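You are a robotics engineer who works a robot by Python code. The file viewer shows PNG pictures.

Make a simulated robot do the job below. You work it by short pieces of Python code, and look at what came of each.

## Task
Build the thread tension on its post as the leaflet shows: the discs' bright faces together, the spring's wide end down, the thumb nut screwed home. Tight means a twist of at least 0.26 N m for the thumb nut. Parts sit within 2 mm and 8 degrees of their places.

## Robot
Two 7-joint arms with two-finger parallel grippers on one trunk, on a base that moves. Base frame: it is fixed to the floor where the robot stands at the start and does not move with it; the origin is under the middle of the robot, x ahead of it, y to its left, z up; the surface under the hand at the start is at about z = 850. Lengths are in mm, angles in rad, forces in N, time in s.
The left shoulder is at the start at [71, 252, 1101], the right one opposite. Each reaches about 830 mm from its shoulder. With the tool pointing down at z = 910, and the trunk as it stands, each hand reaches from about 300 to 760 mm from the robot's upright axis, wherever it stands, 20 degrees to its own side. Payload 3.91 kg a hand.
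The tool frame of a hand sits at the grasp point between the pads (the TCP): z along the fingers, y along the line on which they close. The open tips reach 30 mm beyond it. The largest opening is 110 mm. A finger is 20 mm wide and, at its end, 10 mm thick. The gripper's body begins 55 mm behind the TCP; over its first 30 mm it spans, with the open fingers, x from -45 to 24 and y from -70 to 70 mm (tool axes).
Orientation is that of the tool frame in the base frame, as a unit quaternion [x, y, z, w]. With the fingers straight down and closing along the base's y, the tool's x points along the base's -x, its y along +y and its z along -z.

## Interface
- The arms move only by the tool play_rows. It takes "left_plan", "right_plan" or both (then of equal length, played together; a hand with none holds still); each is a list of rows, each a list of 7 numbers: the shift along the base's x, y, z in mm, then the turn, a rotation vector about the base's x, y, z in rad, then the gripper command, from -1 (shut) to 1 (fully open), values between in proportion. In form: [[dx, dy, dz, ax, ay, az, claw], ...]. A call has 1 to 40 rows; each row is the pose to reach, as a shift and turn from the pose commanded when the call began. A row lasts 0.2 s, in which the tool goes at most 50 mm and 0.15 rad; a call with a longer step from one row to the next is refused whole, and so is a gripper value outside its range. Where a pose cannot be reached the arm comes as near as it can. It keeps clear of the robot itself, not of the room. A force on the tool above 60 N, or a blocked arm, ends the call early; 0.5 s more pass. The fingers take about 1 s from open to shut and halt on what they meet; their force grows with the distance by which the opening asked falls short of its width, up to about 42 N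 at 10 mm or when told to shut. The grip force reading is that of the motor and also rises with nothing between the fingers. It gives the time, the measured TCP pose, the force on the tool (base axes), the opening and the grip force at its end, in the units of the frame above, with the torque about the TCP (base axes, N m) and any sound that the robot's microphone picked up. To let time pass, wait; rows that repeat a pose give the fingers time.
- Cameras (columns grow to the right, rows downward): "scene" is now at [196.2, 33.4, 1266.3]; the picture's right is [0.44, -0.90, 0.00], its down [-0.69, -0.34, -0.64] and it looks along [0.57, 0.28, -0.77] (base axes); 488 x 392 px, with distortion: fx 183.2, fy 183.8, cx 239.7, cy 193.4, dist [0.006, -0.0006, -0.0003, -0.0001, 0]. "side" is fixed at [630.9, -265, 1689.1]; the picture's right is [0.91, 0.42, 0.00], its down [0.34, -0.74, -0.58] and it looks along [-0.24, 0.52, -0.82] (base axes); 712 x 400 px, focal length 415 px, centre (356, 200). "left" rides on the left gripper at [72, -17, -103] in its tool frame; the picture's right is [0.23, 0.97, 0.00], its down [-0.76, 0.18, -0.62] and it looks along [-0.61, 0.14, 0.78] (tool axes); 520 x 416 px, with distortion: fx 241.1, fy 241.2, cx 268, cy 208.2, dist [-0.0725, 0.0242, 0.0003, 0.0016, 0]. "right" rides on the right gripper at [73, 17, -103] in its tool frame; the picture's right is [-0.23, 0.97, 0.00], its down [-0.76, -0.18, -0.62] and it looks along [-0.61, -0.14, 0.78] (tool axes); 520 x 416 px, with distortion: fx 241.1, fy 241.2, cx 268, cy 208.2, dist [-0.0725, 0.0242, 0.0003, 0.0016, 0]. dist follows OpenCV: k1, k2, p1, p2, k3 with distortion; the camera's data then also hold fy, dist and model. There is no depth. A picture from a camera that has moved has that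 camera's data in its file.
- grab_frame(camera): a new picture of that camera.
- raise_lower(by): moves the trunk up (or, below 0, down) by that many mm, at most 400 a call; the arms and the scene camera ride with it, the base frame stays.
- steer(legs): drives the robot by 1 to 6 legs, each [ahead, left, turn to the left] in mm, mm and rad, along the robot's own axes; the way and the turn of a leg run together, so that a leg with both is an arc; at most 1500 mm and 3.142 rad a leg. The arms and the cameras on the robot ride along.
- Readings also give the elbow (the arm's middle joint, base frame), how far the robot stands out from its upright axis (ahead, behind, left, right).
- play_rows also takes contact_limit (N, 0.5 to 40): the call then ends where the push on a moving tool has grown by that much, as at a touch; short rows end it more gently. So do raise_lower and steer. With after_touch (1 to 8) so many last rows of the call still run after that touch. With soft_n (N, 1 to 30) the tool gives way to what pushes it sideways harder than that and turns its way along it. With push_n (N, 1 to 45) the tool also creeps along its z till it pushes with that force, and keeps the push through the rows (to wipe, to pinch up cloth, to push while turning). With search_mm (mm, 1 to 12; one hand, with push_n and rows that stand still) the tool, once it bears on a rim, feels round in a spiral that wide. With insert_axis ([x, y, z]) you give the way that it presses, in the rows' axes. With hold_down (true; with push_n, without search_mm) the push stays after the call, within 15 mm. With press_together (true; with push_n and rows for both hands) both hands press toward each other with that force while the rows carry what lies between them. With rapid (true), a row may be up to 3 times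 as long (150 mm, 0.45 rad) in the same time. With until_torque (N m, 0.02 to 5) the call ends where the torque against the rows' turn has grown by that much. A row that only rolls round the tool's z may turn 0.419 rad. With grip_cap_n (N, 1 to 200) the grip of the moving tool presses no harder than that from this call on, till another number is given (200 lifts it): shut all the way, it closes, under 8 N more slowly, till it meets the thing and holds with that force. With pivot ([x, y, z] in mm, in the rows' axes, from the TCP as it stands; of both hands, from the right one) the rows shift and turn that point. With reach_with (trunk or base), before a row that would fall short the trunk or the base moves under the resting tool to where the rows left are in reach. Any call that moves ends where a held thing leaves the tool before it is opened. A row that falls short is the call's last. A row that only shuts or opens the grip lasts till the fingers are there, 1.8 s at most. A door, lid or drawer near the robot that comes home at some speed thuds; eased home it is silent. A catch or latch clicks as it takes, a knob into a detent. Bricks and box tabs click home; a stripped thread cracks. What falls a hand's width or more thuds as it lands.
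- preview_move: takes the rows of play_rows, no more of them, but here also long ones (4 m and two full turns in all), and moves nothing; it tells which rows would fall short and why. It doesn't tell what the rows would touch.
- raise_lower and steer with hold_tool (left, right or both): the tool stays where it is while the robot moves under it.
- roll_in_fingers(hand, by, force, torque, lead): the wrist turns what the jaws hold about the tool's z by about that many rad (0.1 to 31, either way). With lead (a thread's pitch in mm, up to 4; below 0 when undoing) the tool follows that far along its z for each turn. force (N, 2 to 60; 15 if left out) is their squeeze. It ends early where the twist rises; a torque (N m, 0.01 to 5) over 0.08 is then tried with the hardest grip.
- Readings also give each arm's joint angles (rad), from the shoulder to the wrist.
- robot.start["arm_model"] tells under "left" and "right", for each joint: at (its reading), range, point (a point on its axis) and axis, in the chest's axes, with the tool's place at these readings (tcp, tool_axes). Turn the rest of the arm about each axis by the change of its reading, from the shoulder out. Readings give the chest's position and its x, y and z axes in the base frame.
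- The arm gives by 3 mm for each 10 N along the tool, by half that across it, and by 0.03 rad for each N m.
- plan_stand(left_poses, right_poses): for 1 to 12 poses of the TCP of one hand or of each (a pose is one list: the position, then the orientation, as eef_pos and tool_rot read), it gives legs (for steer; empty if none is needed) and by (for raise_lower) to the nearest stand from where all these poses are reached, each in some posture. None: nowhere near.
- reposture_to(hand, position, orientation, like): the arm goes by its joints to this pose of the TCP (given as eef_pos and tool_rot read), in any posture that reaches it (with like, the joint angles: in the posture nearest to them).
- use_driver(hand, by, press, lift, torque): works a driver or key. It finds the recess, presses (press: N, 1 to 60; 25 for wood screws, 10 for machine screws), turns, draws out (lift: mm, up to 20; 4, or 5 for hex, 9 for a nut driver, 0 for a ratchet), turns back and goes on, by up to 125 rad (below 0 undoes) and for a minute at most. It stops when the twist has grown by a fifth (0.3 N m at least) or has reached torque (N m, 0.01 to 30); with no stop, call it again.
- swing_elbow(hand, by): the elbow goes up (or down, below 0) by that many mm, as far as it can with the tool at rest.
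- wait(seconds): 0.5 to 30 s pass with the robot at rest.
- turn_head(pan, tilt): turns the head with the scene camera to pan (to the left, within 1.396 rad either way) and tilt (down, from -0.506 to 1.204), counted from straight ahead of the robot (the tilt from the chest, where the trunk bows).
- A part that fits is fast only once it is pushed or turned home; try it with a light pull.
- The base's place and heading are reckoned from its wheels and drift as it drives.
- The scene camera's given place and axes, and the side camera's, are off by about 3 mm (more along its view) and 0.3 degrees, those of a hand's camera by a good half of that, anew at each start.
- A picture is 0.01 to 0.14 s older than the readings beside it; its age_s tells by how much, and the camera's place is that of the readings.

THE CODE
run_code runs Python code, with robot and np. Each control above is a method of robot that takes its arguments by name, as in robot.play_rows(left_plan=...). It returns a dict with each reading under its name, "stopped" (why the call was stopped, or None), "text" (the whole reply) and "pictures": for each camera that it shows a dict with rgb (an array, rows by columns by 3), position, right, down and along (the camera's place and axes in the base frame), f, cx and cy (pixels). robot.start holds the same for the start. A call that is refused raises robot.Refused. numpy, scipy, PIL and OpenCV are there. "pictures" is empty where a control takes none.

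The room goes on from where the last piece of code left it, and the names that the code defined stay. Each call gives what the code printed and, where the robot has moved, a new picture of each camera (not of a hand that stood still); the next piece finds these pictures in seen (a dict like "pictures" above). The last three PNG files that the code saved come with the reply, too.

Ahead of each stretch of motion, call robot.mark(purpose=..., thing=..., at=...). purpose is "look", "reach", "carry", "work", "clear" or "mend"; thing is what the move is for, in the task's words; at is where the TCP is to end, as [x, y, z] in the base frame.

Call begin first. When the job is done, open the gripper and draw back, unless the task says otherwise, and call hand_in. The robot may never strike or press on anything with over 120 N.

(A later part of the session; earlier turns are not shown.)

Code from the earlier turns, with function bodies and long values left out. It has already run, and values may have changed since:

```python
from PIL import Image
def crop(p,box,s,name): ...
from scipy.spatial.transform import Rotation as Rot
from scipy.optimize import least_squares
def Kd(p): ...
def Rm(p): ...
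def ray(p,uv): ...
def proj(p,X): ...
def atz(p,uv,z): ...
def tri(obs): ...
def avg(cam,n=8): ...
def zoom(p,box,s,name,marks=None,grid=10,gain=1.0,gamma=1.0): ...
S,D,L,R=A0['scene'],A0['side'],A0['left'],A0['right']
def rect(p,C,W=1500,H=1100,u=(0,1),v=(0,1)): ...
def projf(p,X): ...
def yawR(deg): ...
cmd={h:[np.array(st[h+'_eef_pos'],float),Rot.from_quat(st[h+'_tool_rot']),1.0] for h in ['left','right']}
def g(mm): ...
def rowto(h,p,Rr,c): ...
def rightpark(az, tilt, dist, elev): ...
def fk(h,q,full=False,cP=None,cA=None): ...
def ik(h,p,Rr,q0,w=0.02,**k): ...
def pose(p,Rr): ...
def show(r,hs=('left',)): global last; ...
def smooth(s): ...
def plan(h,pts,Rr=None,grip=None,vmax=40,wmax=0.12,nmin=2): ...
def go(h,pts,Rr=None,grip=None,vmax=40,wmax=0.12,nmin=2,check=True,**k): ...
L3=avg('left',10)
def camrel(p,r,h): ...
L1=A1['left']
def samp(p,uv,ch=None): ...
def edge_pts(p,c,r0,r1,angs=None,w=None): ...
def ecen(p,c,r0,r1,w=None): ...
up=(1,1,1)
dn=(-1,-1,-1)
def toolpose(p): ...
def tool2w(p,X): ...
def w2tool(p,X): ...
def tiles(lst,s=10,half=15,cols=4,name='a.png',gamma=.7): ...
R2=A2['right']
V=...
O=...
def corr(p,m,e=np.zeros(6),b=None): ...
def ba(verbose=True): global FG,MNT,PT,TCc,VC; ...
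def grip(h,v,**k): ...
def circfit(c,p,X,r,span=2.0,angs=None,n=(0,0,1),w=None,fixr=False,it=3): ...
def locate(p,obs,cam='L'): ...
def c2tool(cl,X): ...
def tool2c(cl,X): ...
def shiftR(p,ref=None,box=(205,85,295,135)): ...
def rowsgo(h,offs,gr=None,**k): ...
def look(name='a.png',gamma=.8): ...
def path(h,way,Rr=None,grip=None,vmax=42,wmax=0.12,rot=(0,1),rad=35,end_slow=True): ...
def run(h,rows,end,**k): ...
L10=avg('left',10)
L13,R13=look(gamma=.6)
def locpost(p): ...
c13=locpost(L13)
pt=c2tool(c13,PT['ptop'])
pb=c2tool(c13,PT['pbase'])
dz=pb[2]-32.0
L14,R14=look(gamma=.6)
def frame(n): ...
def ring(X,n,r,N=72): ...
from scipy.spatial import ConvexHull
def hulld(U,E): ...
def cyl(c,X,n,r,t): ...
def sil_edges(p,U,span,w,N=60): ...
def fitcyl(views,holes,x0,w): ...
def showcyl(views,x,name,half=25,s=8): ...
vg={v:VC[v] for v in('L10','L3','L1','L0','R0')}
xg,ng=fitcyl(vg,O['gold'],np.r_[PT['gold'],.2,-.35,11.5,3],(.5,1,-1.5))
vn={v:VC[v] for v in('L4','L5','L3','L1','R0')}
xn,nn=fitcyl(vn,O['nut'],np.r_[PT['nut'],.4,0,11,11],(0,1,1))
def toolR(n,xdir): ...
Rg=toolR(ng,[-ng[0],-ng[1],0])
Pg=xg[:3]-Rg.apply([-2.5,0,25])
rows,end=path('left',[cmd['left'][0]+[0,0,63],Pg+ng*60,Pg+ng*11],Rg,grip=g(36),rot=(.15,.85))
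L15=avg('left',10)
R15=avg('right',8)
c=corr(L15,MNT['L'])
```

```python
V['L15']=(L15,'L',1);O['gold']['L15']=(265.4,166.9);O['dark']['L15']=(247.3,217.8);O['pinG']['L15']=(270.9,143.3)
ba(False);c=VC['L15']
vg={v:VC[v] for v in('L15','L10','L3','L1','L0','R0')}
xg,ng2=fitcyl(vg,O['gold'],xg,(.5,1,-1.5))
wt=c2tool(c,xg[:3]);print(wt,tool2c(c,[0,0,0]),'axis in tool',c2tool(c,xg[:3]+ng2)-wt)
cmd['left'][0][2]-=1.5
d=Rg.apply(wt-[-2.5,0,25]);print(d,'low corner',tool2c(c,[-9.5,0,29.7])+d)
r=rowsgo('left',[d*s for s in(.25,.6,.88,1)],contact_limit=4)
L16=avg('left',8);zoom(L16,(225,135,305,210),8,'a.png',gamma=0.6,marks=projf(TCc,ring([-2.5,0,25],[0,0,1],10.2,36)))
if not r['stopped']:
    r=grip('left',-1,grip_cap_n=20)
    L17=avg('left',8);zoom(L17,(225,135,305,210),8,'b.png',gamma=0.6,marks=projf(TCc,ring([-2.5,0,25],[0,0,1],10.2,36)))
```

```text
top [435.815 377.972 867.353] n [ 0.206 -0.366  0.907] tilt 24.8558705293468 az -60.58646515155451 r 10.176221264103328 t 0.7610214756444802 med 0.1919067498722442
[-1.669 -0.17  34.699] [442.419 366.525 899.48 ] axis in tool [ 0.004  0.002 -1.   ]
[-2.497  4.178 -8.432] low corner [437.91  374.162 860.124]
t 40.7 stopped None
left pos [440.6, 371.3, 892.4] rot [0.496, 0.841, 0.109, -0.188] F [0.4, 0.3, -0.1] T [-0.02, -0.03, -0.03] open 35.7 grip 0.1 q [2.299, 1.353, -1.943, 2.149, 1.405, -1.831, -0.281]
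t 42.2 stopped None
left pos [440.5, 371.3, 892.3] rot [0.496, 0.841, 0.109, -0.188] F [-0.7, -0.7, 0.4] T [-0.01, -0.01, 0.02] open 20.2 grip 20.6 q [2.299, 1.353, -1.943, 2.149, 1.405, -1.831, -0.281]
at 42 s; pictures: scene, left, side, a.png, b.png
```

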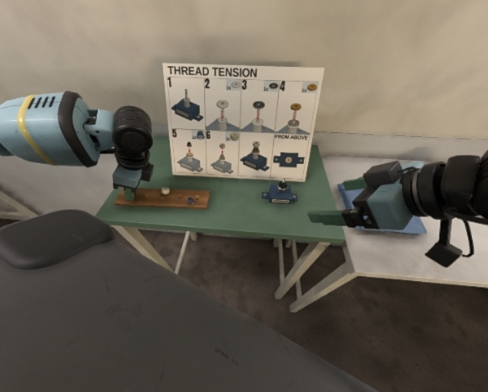

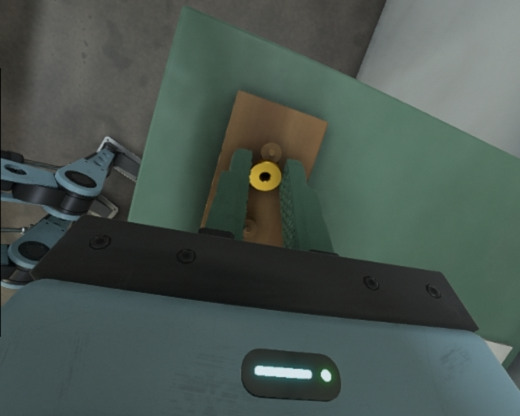

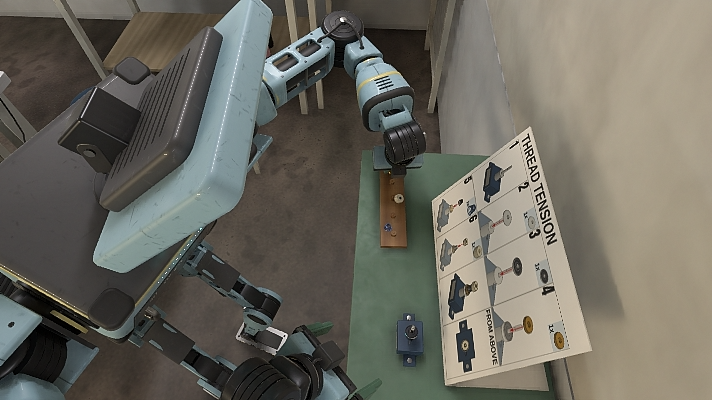

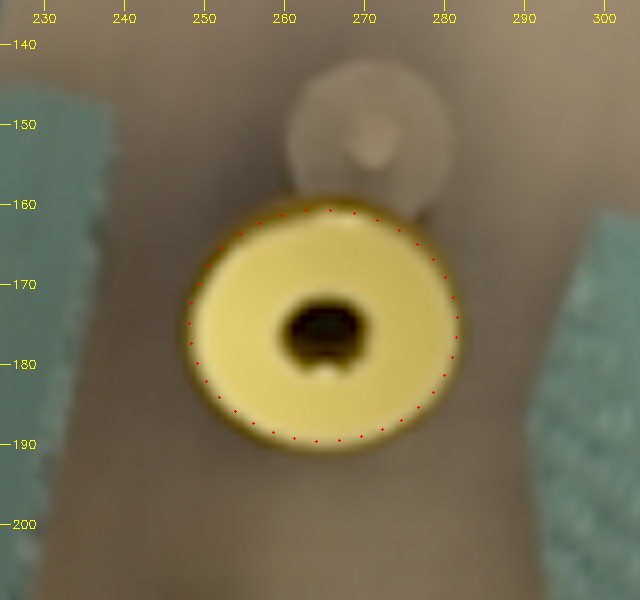

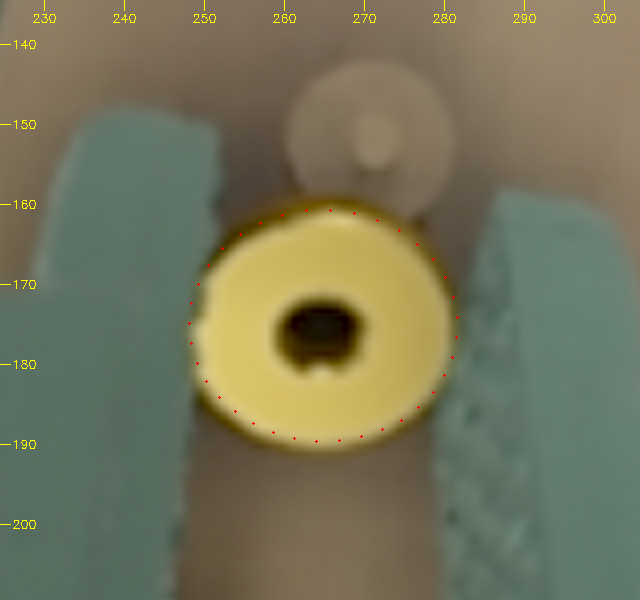

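```python
robot.mark(purpose='carry',thing='brass washer',at=[624,3.2,932])
r=run('left',*path('left',[cmd['left'][0]+ng*55,(624,3.2,1000),(624,3.2,962)],yawR(-90),rot=(.08,.8)))
L18,R18=look('a.png',gamma=.6)
c18=locpost(L18);print('post in tool',c2tool(c18,PT['ptop']),shiftR(R18))
h=ecen(L18,(264.5,176),3,8,up);print(h,atz(TCc,h[0],25))
f=circfit(TCc,L18,[-2.7,0,25],10.2,span=1,w=(-.5,-1,1.5),angs=np.r_[np.arange(-60,241,5)]);print(f[:3])
zoom(R18,(240,155,275,185),25,'b.png',grid=5,gamma=.8)
```

```text
t 46.3 stopped None
left pos [623.7, 3.9, 962.0] rot [0.707, 0.707, 0.002, -0.001] F [0.2, 0.0, -0.4] T [0.02, 0.0, 0.01] open 19.9 grip 20.6 q [2.264, 0.36, -1.688, 1.485, 1.742, -1.536, -0.456]
   cmd [624.    3.2 962. ] rot err deg [ 0.243 -0.081 -0.   ] []
resid [array([ 0.  , -0.02]), array([-0.03,  0.  ]), array([0.02, 0.01])]
post in tool [-3.751 -0.341 35.703] [-0.048 -0.042]
(array([264.246, 176.561]), array([ 9.592, 11.881])) [-3.118 -0.294 25.   ]
(array([-2.776, -0.266, 25.   ]), np.float64(10.220339598130769), np.float64(0.1379720905565378))
at 46 s; pictures: scene, left, side, a.png, b.png
```

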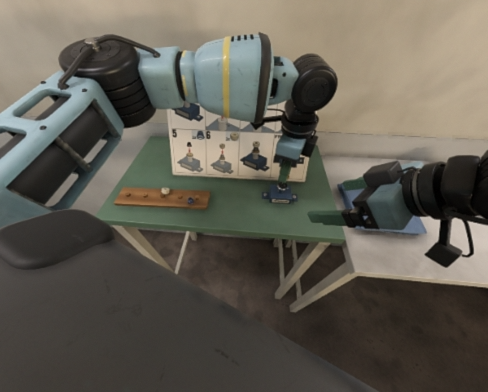

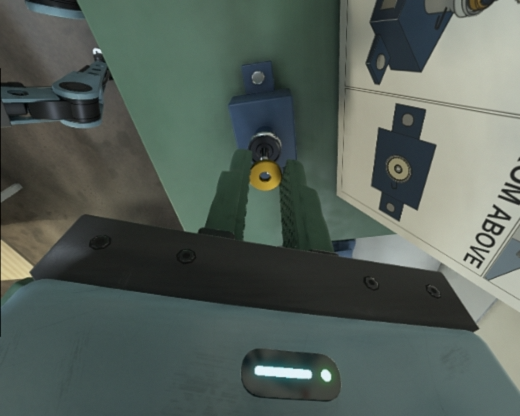

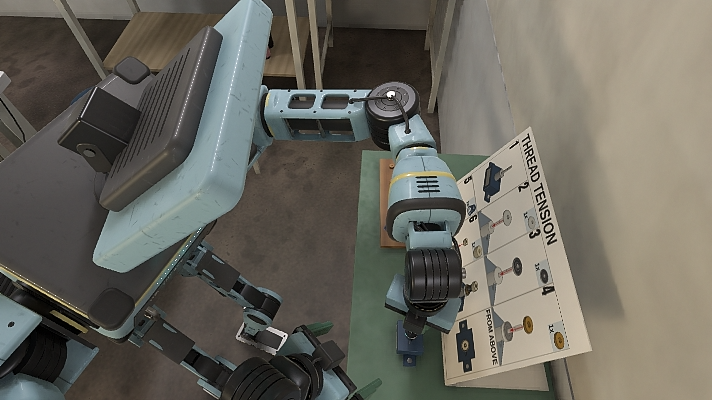

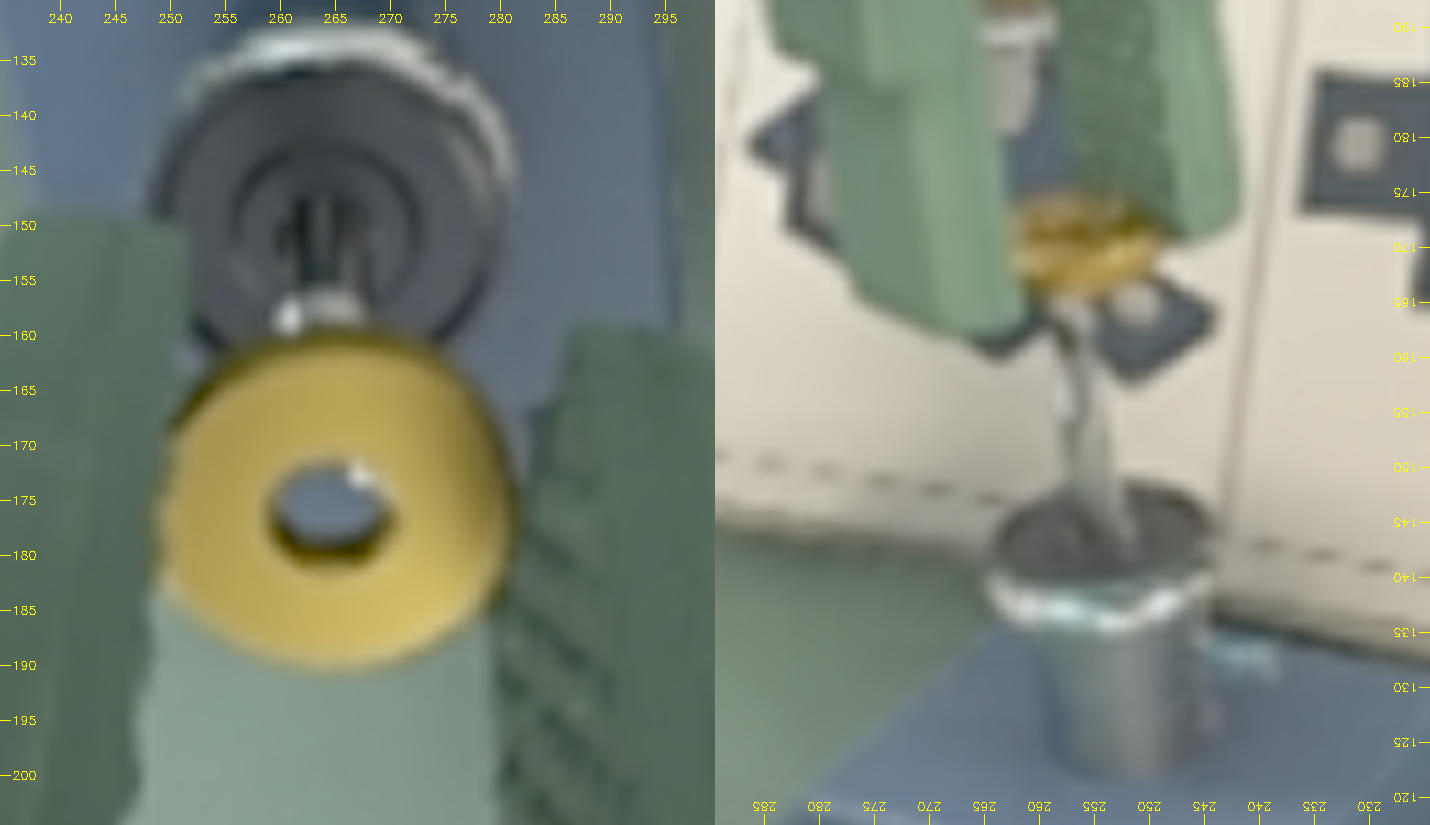

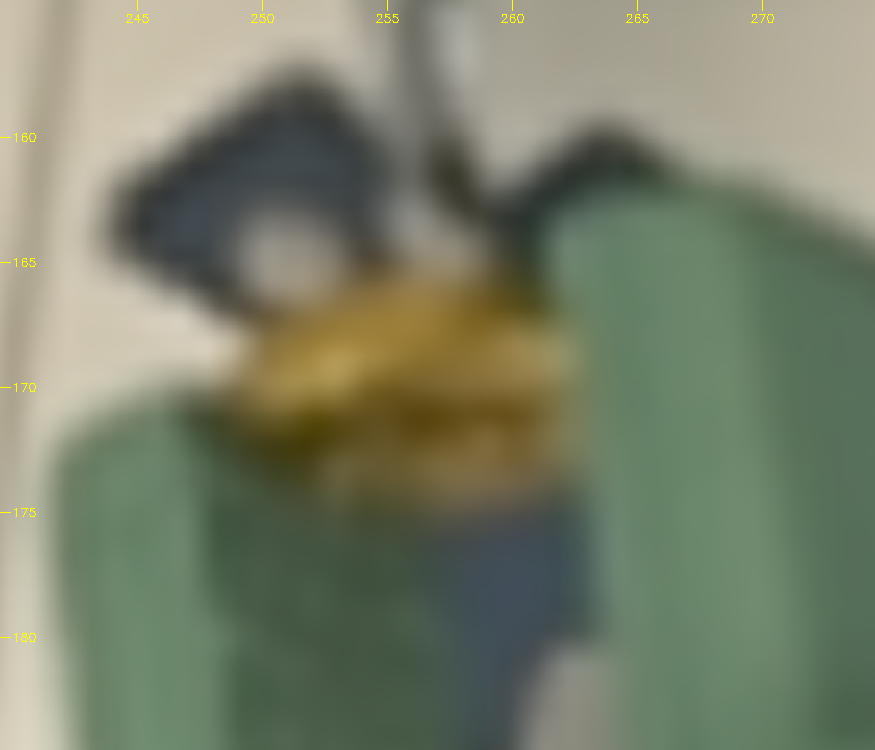

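```python
cr=VC['R7']
print(tri([(c18,np.array((264.3,176.3))),(cr,np.array((257.2,171.6)))]),PT['ptop'],tool2c(c18,[0,0,0]))
ims=[]
for z in(24.5,25.5,26.5):
    X=tool2c(c18,atz(TCc,(264.3,176.3),z));print(z,X)
    U=cyl(cr,X,[0,0,1],10.3,3.5)
    ims.append(zoom(R18,(243,160,268,180),20,None,marks=np.vstack([U[::2],projf(cr,ring(X,[0,0,1],3.4,12))]),grid=5))
Image.fromarray(np.hstack(ims)).save('a.png')
```

```text
(array([624.324,   0.075, 935.434]), [array([0.4, 0.4]), array([ 0.3, -0.2])]) [623.697   0.784 926.869] [624.074   4.353 962.59 ]
24.5 [623.684   1.844 938.077]
25.5 [623.805   1.257 937.074]
26.5 [623.925   0.67  936.071]
at 46 s; pictures: a.png
```

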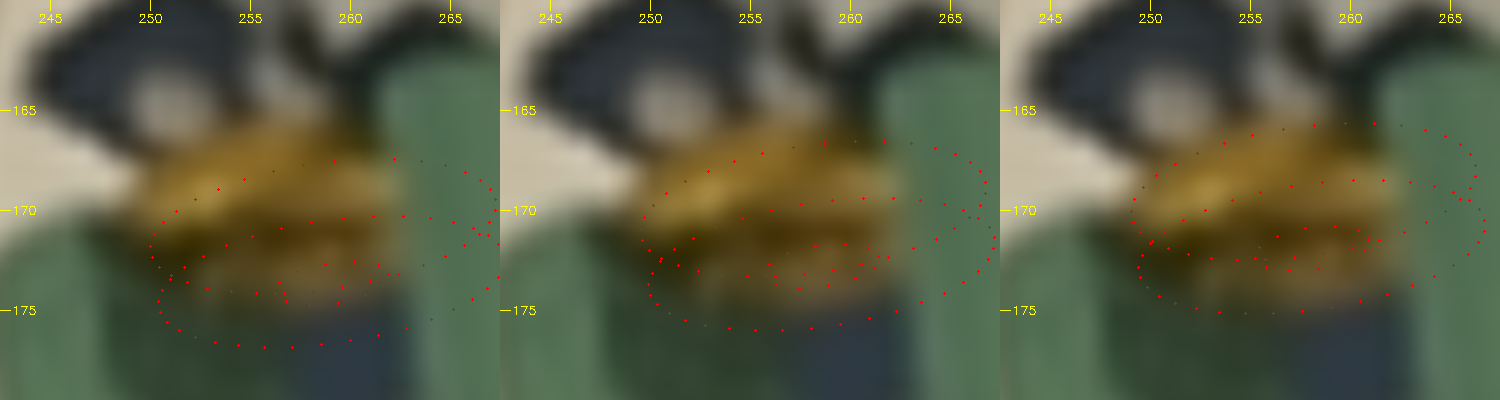

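```python
r=rowsgo('left',[(-.1,.25,-z) for z in (1.5,3.5,5,6.5,8,10,13,16.5,20,23.5,26.5,29,30.3)],contact_limit=6)
L19,R19=look(gamma=.6);print(c2tool(locpost(L19),PT['pbase']))
```

```text
t 49.2 stopped None
left pos [623.5, 3.9, 932.5] rot [0.707, 0.707, 0.002, -0.001] F [-0.2, 0.3, -0.5] T [-0.01, -0.02, -0.04] open 19.9 grip 19.8 q [2.215, 0.363, -1.703, 1.501, 1.698, -1.497, -0.443]
resid [array([ 0.02, -0.06]), array([-0.01,  0.05]), array([-0.02,  0.02])]
[-3.502  0.428 38.308]
at 49 s; pictures: scene, left, side, a.png
```

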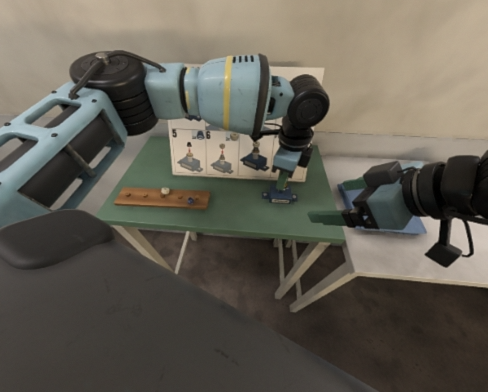

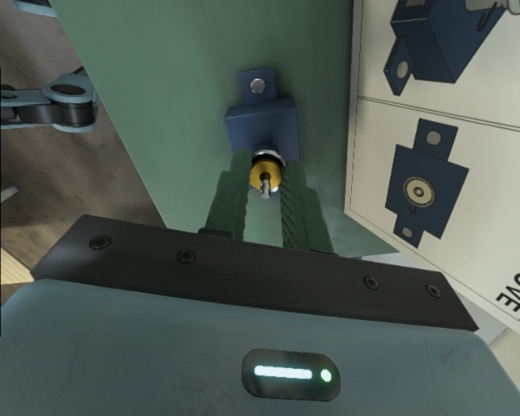

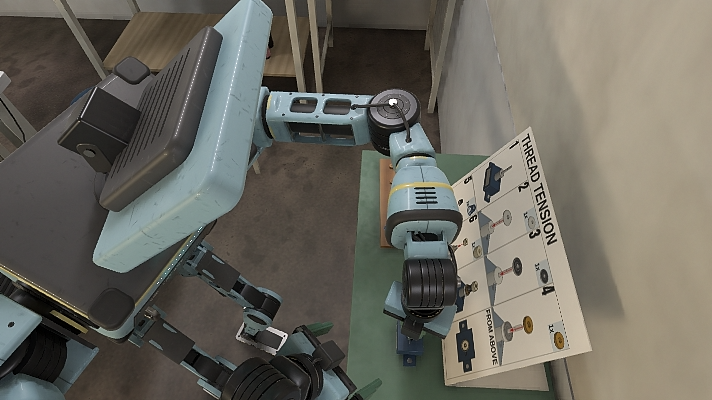

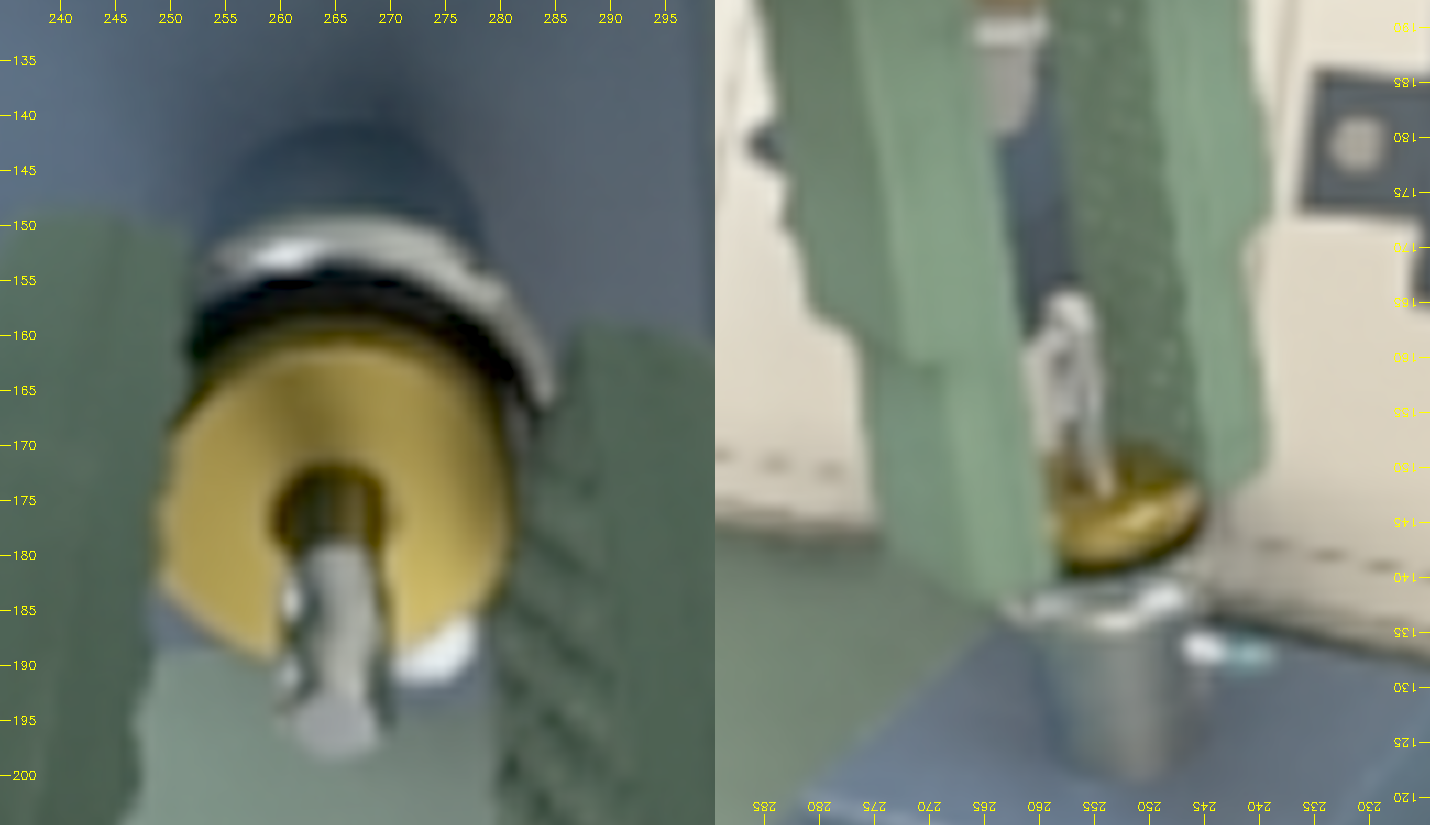

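```python
def cone(c,x): 
    n=frame([x[6],x[7],1])[2]
    return projf(c,np.vstack([ring(x[:3],n,x[3]),ring(x[:3]+n*x[5],n,x[4])]))
vs={v:VC[v] for v in('L4','L5','L3','L1','R0','R1')}
x=np.array([489,218,859.3,8.3,5.3,13,0,0])
for span in(3,2,1.5):
    E={v:sil_edges(c,cone(c,x),span,(-1,0,1)) for v,c in vs.items()}
    s=least_squares(lambda x:np.concatenate([hulld(cone(c,x),E[v]) for v,c in vs.items()]+[x[6:]*5]),x,loss='cauchy',f_scale=.3,x_scale='jac');x=s.x
print(x,np.median(np.abs(s.fun)));xs=x
ims=[]
for v,c in list(vs.items())+[('R2',VC['R2']),('D',VC['D'])]:
    U=cone(c,x);u,v_=U.mean(0).round().astype(int);ims.append(zoom(c,(u-18,v_-18,u+18,v_+18),10,None,marks=U[::2],gamma=.6))
Image.fromarray(np.vstack([np.hstack(ims[:4]),np.hstack(ims[4:])])).save('a.png')
tiles([(L10,(176,24)),(L15,(240,85)),(L3,(188,2.5)),(L1,(289,84.5)),(L15,(325,114.5)),(L1,(292.7,121)),(R2,(447,146.5)),(L,(234.8,119))],name='b.png')
print(tri([(VC['L10'],np.array((176,24))),(VC['L15'],np.array((240,85))),(VC['L1'],np.array((289,84.5))),(VC['R2'],np.array((447,146.5)))]))
```

```text
[489.522 217.622 860.094   8.784   6.125  11.494   0.011   0.036] 0.15429172967644433
(array([390.724, 406.607, 857.617]), [array([-0.1, -0.8]), array([-0.3, -0.5]), array([-0.3,  0.2]), array([ 0. , -0.1])])
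at 49 s; pictures: a.png, b.png
```

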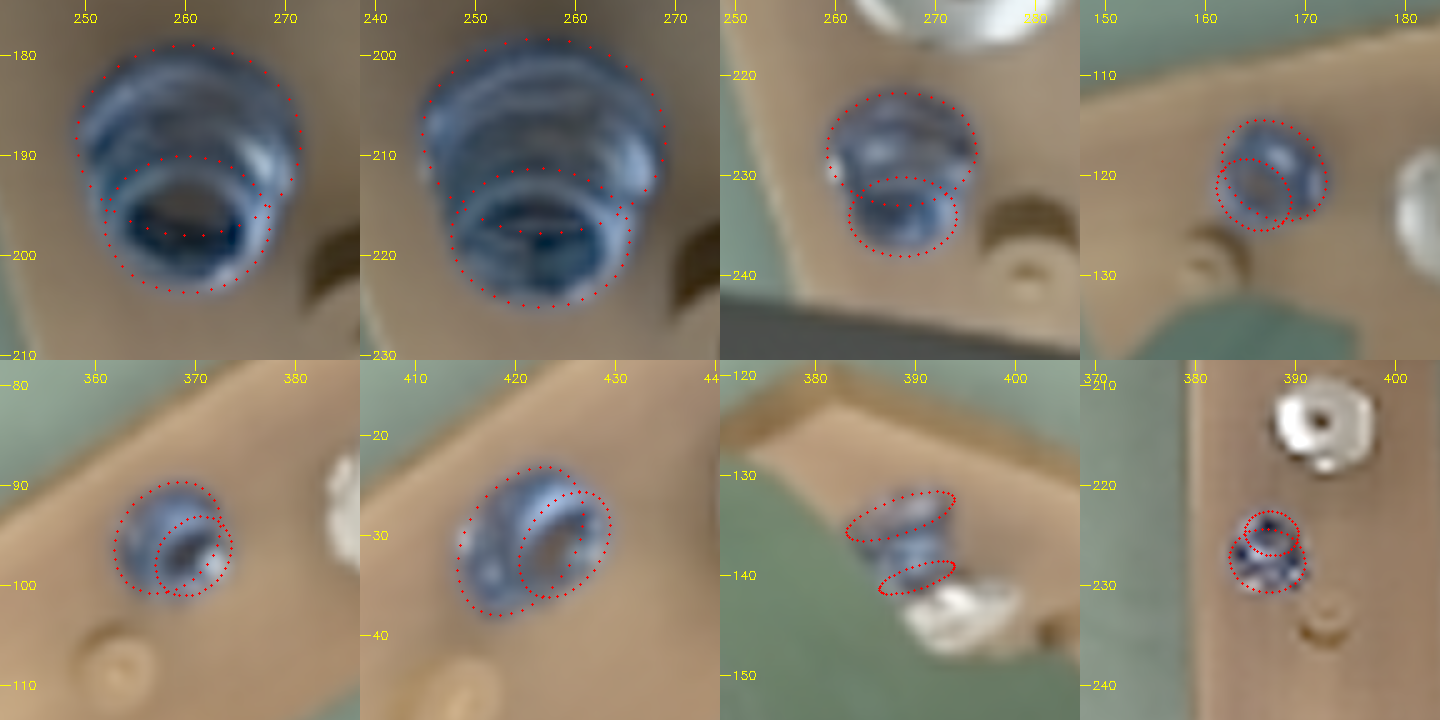

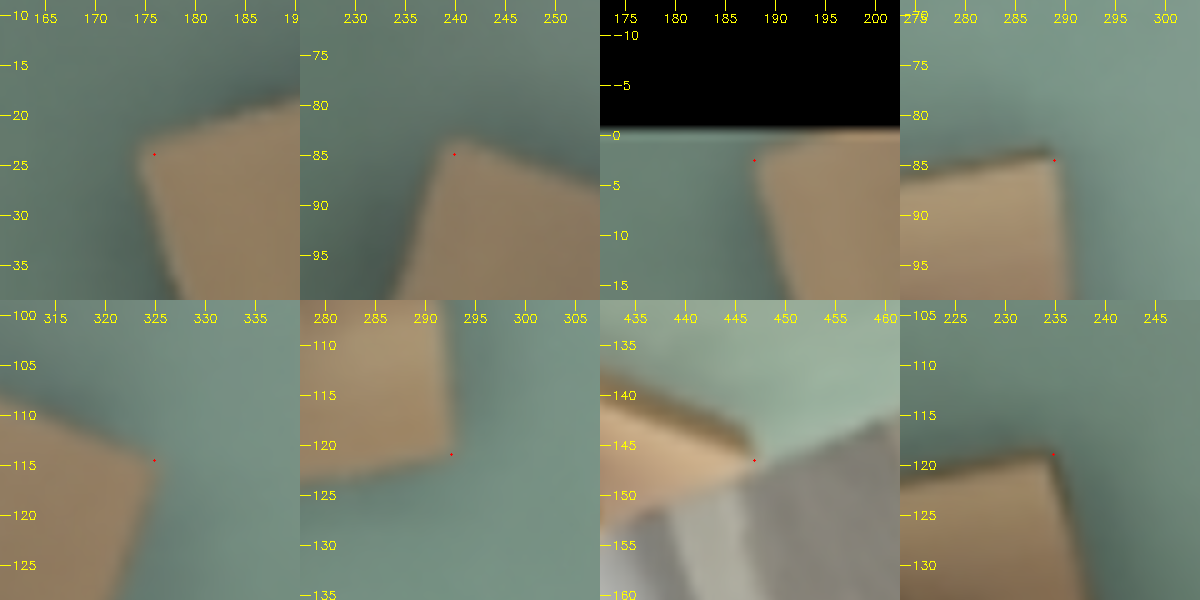

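```python
robot.mark(purpose='clear',thing='brass washer',at=list(map(float,cmd['left'][0])))
r=grip('left',g(32))
robot.mark(purpose='reach',thing='spring',at=[489.6,217.9,888.7])
r=run('left',*path('left',[cmd['left'][0]+[0,0,58],(489.6,217.7,945),(489.6,217.7,894)],yawR(-45),rot=(.15,.8)))
L20=avg('left',10);R20=avg('right',8)
c=corr(L20,MNT['L']);print(toolpose(L20)[0])
zoom(L20,(200,100,340,240),7,'a.png',gamma=0.6,marks=np.vstack([cone(c,xs)[::2],projf(c,[PT['pinS'],PT['bright']])]))
Image.fromarray(np.hstack([zoom(R20,(225,118,290,173),11,None,grid=5)[::-1,::-1],zoom(R20,(360,110,425,165),11,None,grid=5)[::-1,::-1]])).save('b.png')
```

```text
t 49.8 stopped None
left pos [623.5, 3.9, 932.5] rot [0.707, 0.707, 0.002, -0.001] F [0.4, 1.0, 0.6] T [-0.03, -0.01, -0.02] open 32.0 grip 0.0 q [2.215, 0.363, -1.703, 1.501, 1.696, -1.497, -0.443]
t 54.7 stopped None
left pos [489.4, 217.8, 895.1] rot [0.381, 0.925, 0.001, 0.001] F [0.3, 1.1, -0.5] T [-0.03, -0.03, 0.01] open 32.0 grip 0.1 q [2.26, 1.138, -1.84, 2.194, 1.566, -1.438, 0.265]
   cmd [489.6 217.7 894. ] rot err deg [ 0.062 -0.15   0.227] []
[488.933 218.399 895.775]
at 55 s; pictures: scene, left, side, a.png, b.png
```

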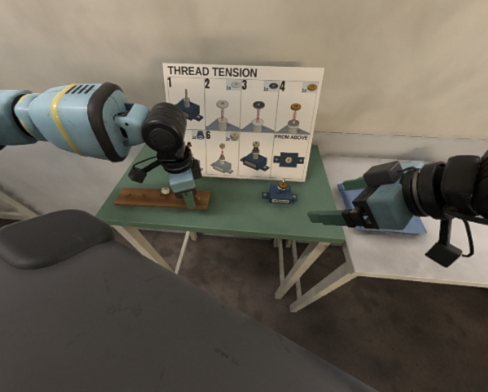

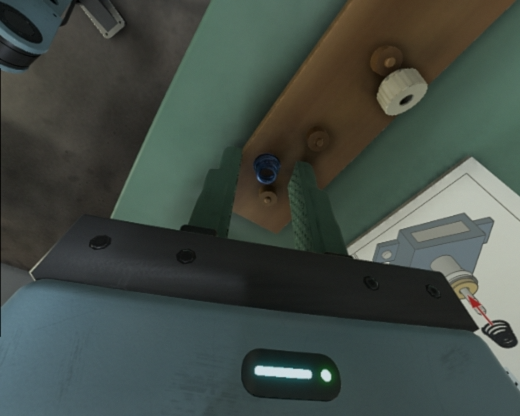

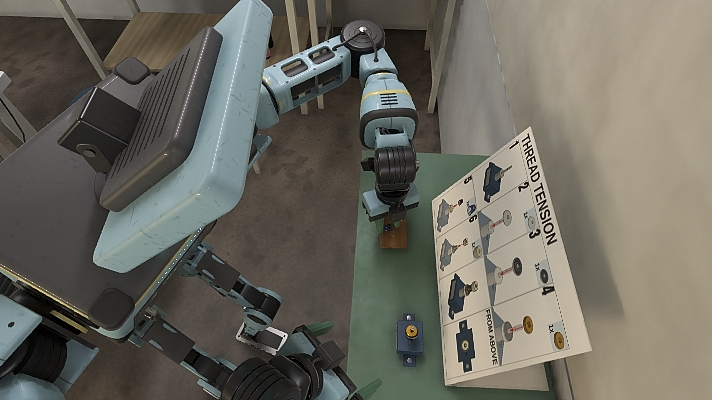

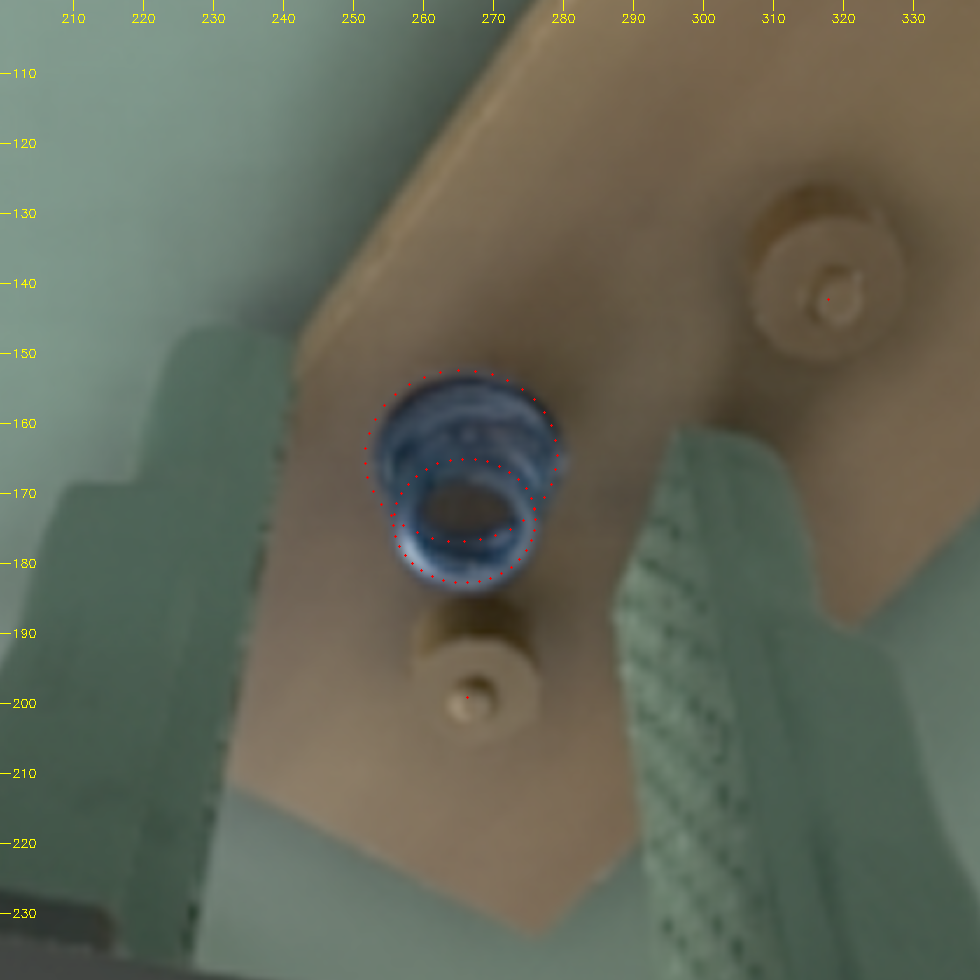

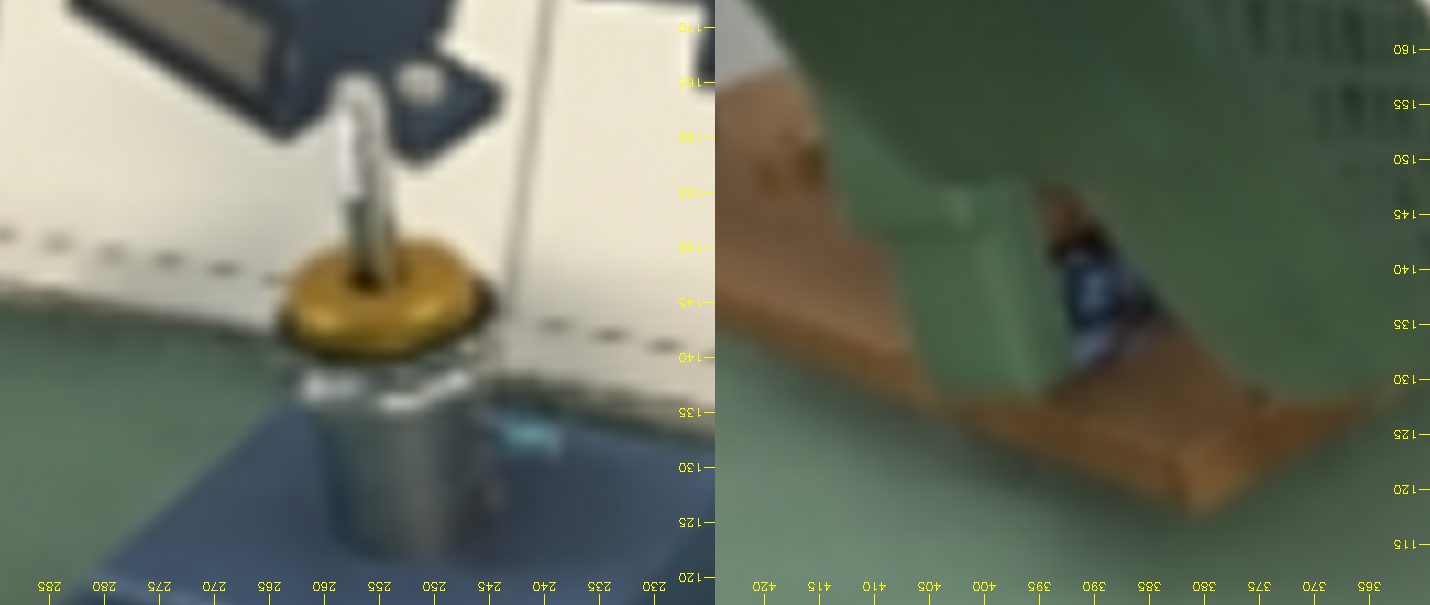

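```python
V['L20']=(L20,'L',1);O['pinS']['L20']=(266.6,200.6);O['bright']['L20']=(319.2,142.7);O['nut']['L20']=ecen(L20,(405.5,100),2,11,up)[0];O['pinN']['L20']=ecen(L20,(390,62.5),2,7,dn)[0]
ba(False);c=VC['L20'];print([(projf(c,PT[k])[0]-O[k]['L20']).round(2) for k in('pinS','bright','nut','pinN')])
t=tool2c(c,[0,0,0]);print(t,PT['c1'],PT['ptop'])
d=np.array([489.6,217.8,889.0])-t;print(d)
r=rowsgo('left',[d*s for s in(.3,.75,1)],contact_limit=4)
L21=avg('left',8);zoom(L21,(225,135,305,210),8,'a.png',gamma=0.6)
if not r['stopped']:
    r=grip('left',-1,grip_cap_n=12)
    L22=avg('left',8);zoom(L22,(225,135,305,210),8,'b.png',gamma=0.6)
```

```text
[array([ 0.2 , -0.29]), array([-0.15,  0.43]), array([ 0.21, -0.  ]), array([-0.3 , -0.21])]
[488.481 218.246 895.481] [492.331 168.734 858.529] [623.699   0.931 926.992]
[ 1.119 -0.446 -6.481]
t: 56.1
left_eef_pos: [489.5, 217.4, 888.8]
left_tool_rot: [0.381, 0.925, 0.001, 0.001]
left_wrist_force: [-0.5, -0.1, 0.8]
left_wrist_torque: [-0.03, 0.03, -0.02]
left_opening: 32.0
left_finger_force: 0.0
left_joint angles: [2.248, 1.133, -1.843, 2.19, 1.553, -1.429, 0.269]
left_elbow: [314.1, 468.0, 1123.4]
right_eef_pos: [541.1, -120.1, 1005.3]
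right_tool_rot: [-0.512, 0.789, 0.187, 0.285]
right_wrist_force: [0.5, -1.0, -0.6]
right_wrist_torque: [-0.01, -0.01, 0.0]
right_opening: 110.1
right_finger_force: 0.0
right_joint angles: [2.002, 0.717, -1.321, 2.133, -1.707, 1.096, -2.852]
right_elbow: [417.4, -525.2, 1088.6]
left joints allow a turn about the tool's z of: [3.142, -2.618]
trunk travel left (down, up): [-369.0, 146.0]
robot x, y, heading: [74.4, -74.3, -0.007]
stands out: [536.0, 301.0, 611.0, 519.0]
chest position: [127.8, -75.6, 1113.8]
chest axes: [[0.8709, -0.0014, -0.4915], [0.0016, 1.0, 0.0], [0.4915, -0.0008, 0.8709]]
head pan, tilt: [0.452, 0.881]
stopped in row 3 (left hand): the force on the tool changed by as much as was asked; the commanded pose now lies on the row's line, as far along as the tool got
t 56.1 stopped stopped in row 3 (left hand): the force on the tool changed by as much as was asked; the commanded pose now lies on the row's line, as far along as the tool got
left pos [489.5, 217.4, 888.8] rot [0.381, 0.925, 0.001, 0.001] F [-0.5, -0.1, 0.8] T [-0.03, 0.03, -0.02] open 32.0 grip 0.0 q [2.248, 1.133, -1.843, 2.19, 1.553, -1.429, 0.269]
at 56 s; pictures: scene, left, side, a.png
```

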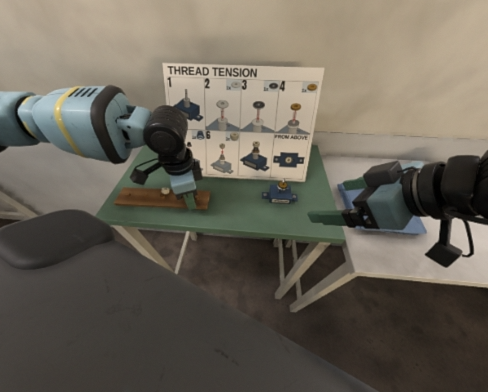

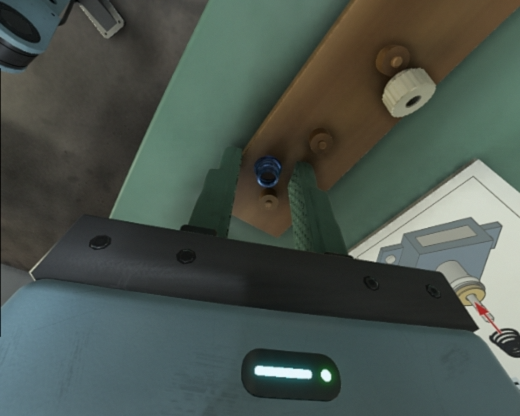

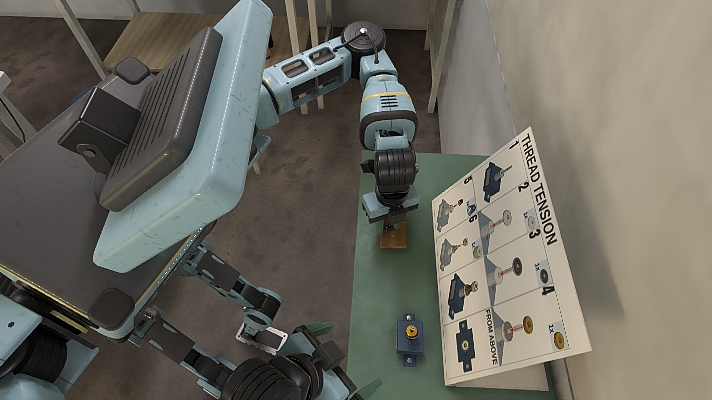

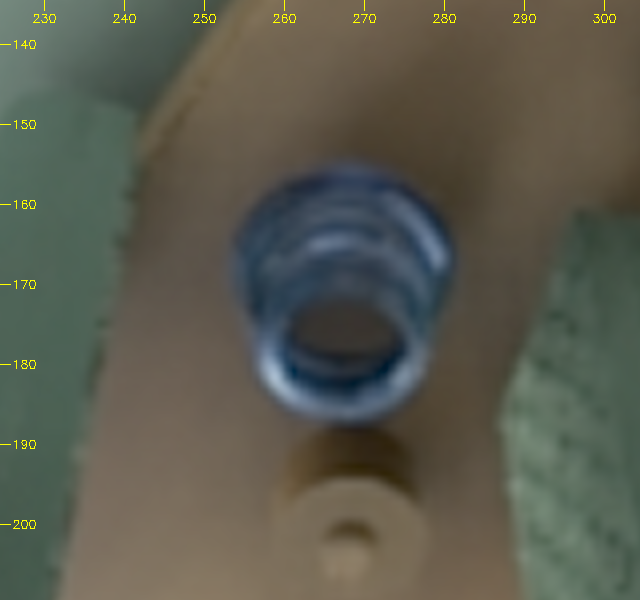

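```python
def locboard(p):
    c=corr(p,MNT['L']);obs=[('nut',ecen(p,projf(c,PT['nut'])[0],2,11,up)[0]),('pinN',ecen(p,projf(c,PT['pinN'])[0],2,7.5,dn)[0])]
    c=locate(p,obs);print('resid',[(projf(c,PT[k])[0]-u).round(2) for k,u in obs]);return c
c21=locboard(L21);print(tool2c(c21,[0,0,0]),c2tool(c21,[489.6,217.8,858.5]))
r=grip('left',-1,grip_cap_n=12)
L22=avg('left',8);zoom(L22,(225,135,305,210),10,'b.png',gamma=0.6)
```

```text
resid [array([ 0.62, -0.2 ]), array([-0.59,  0.2 ])]
[488.568 217.028 890.853] [-0.156  1.265 32.354]
t 57.5 stopped None
left pos [489.4, 217.3, 888.8] rot [0.381, 0.925, 0.001, 0.001] F [0.0, 0.2, 0.2] T [-0.02, 0.0, -0.03] open 17.6 grip 10.9 q [2.248, 1.133, -1.843, 2.192, 1.553, -1.429, 0.269]
at 57 s; pictures: scene, left, side, b.png
```

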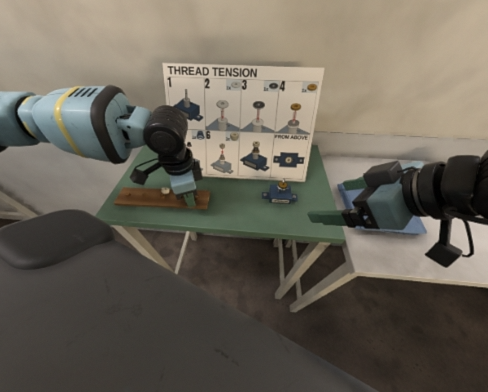

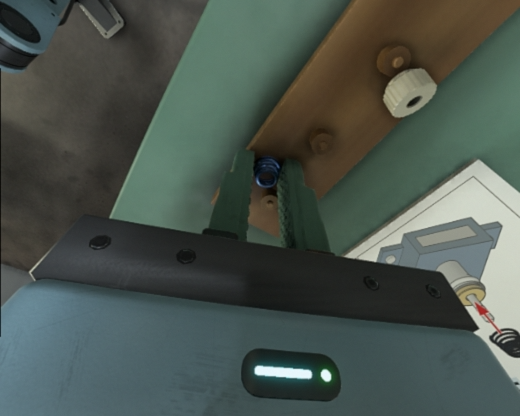

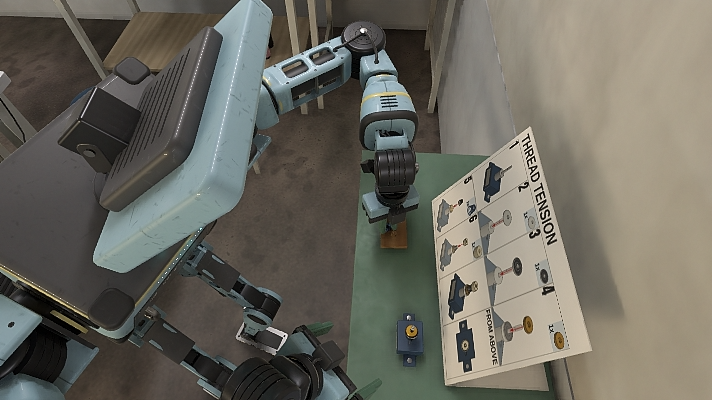

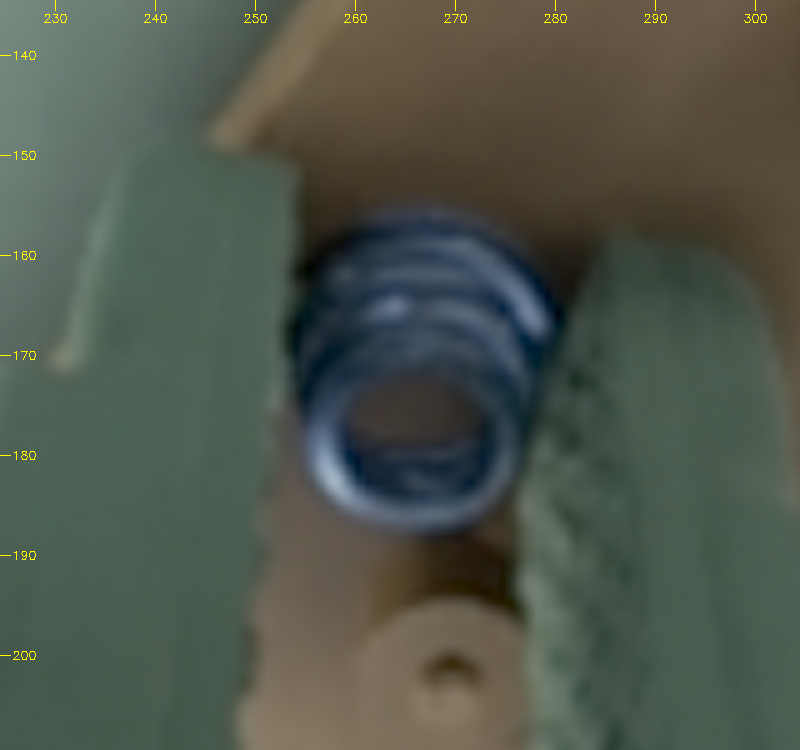

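```python
cmd['left'][0]=np.array([489.7,217.3,888.8])
robot.mark(purpose='carry',thing='spring',at=[624,0.3,937])
r=run('left',*path('left',[cmd['left'][0]+[0,0,55],(624,0.3,1000),(624,0.3,963)],yawR(-90),rot=(.12,.8)))
L23,R23=look('a.png',gamma=.6)
c23=locpost(L23);print('post in tool',c2tool(c23,PT['ptop']),shiftR(R23),tool2c(c23,[0,0,0]))
for z in(17,18,19):print(atz(TCc,(266.2,178.7),z))
cr=VC['R7'];ims=[]
for z in(17,18.5,20):
    X=tool2c(c23,atz(TCc,(266.2,178.7),z));print(z,X)
    U=cone(cr,np.r_[X-[0,0,11.5],8.8,6.1,11.5,0,0])
    ims.append(zoom(R23,(245,160,270,185),20,None,marks=U[::2],grid=5,gamma=.6))
Image.fromarray(np.hstack(ims)).save('b.png')
```

```text
t 62.0 stopped None
left pos [623.7, 0.1, 964.2] rot [0.707, 0.708, -0.002, 0.002] F [0.3, 0.3, 0.0] T [-0.02, 0.01, -0.03] open 17.6 grip 11.1 q [2.269, 0.354, -1.682, 1.484, 1.747, -1.534, -0.452]
   cmd [624.    0.3 963. ] rot err deg [-0.324 -0.     0.081] []
resid [array([ 0.11, -0.06]), array([-0.06, -0.02]), array([-0.02,  0.09])]
post in tool [ 0.405 -0.171 37.23 ] [0.109 0.102] [623.848   0.572 964.222]
[ 0.583  0.116 17.   ]
[-0.021  0.251 18.   ]
[-0.626  0.386 19.   ]
17 [623.973   1.134 947.221]
18.5 [624.177   0.226 945.722]
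20 [624.381  -0.682 944.224]
at 62 s; pictures: scene, left, side, a.png, b.png
```

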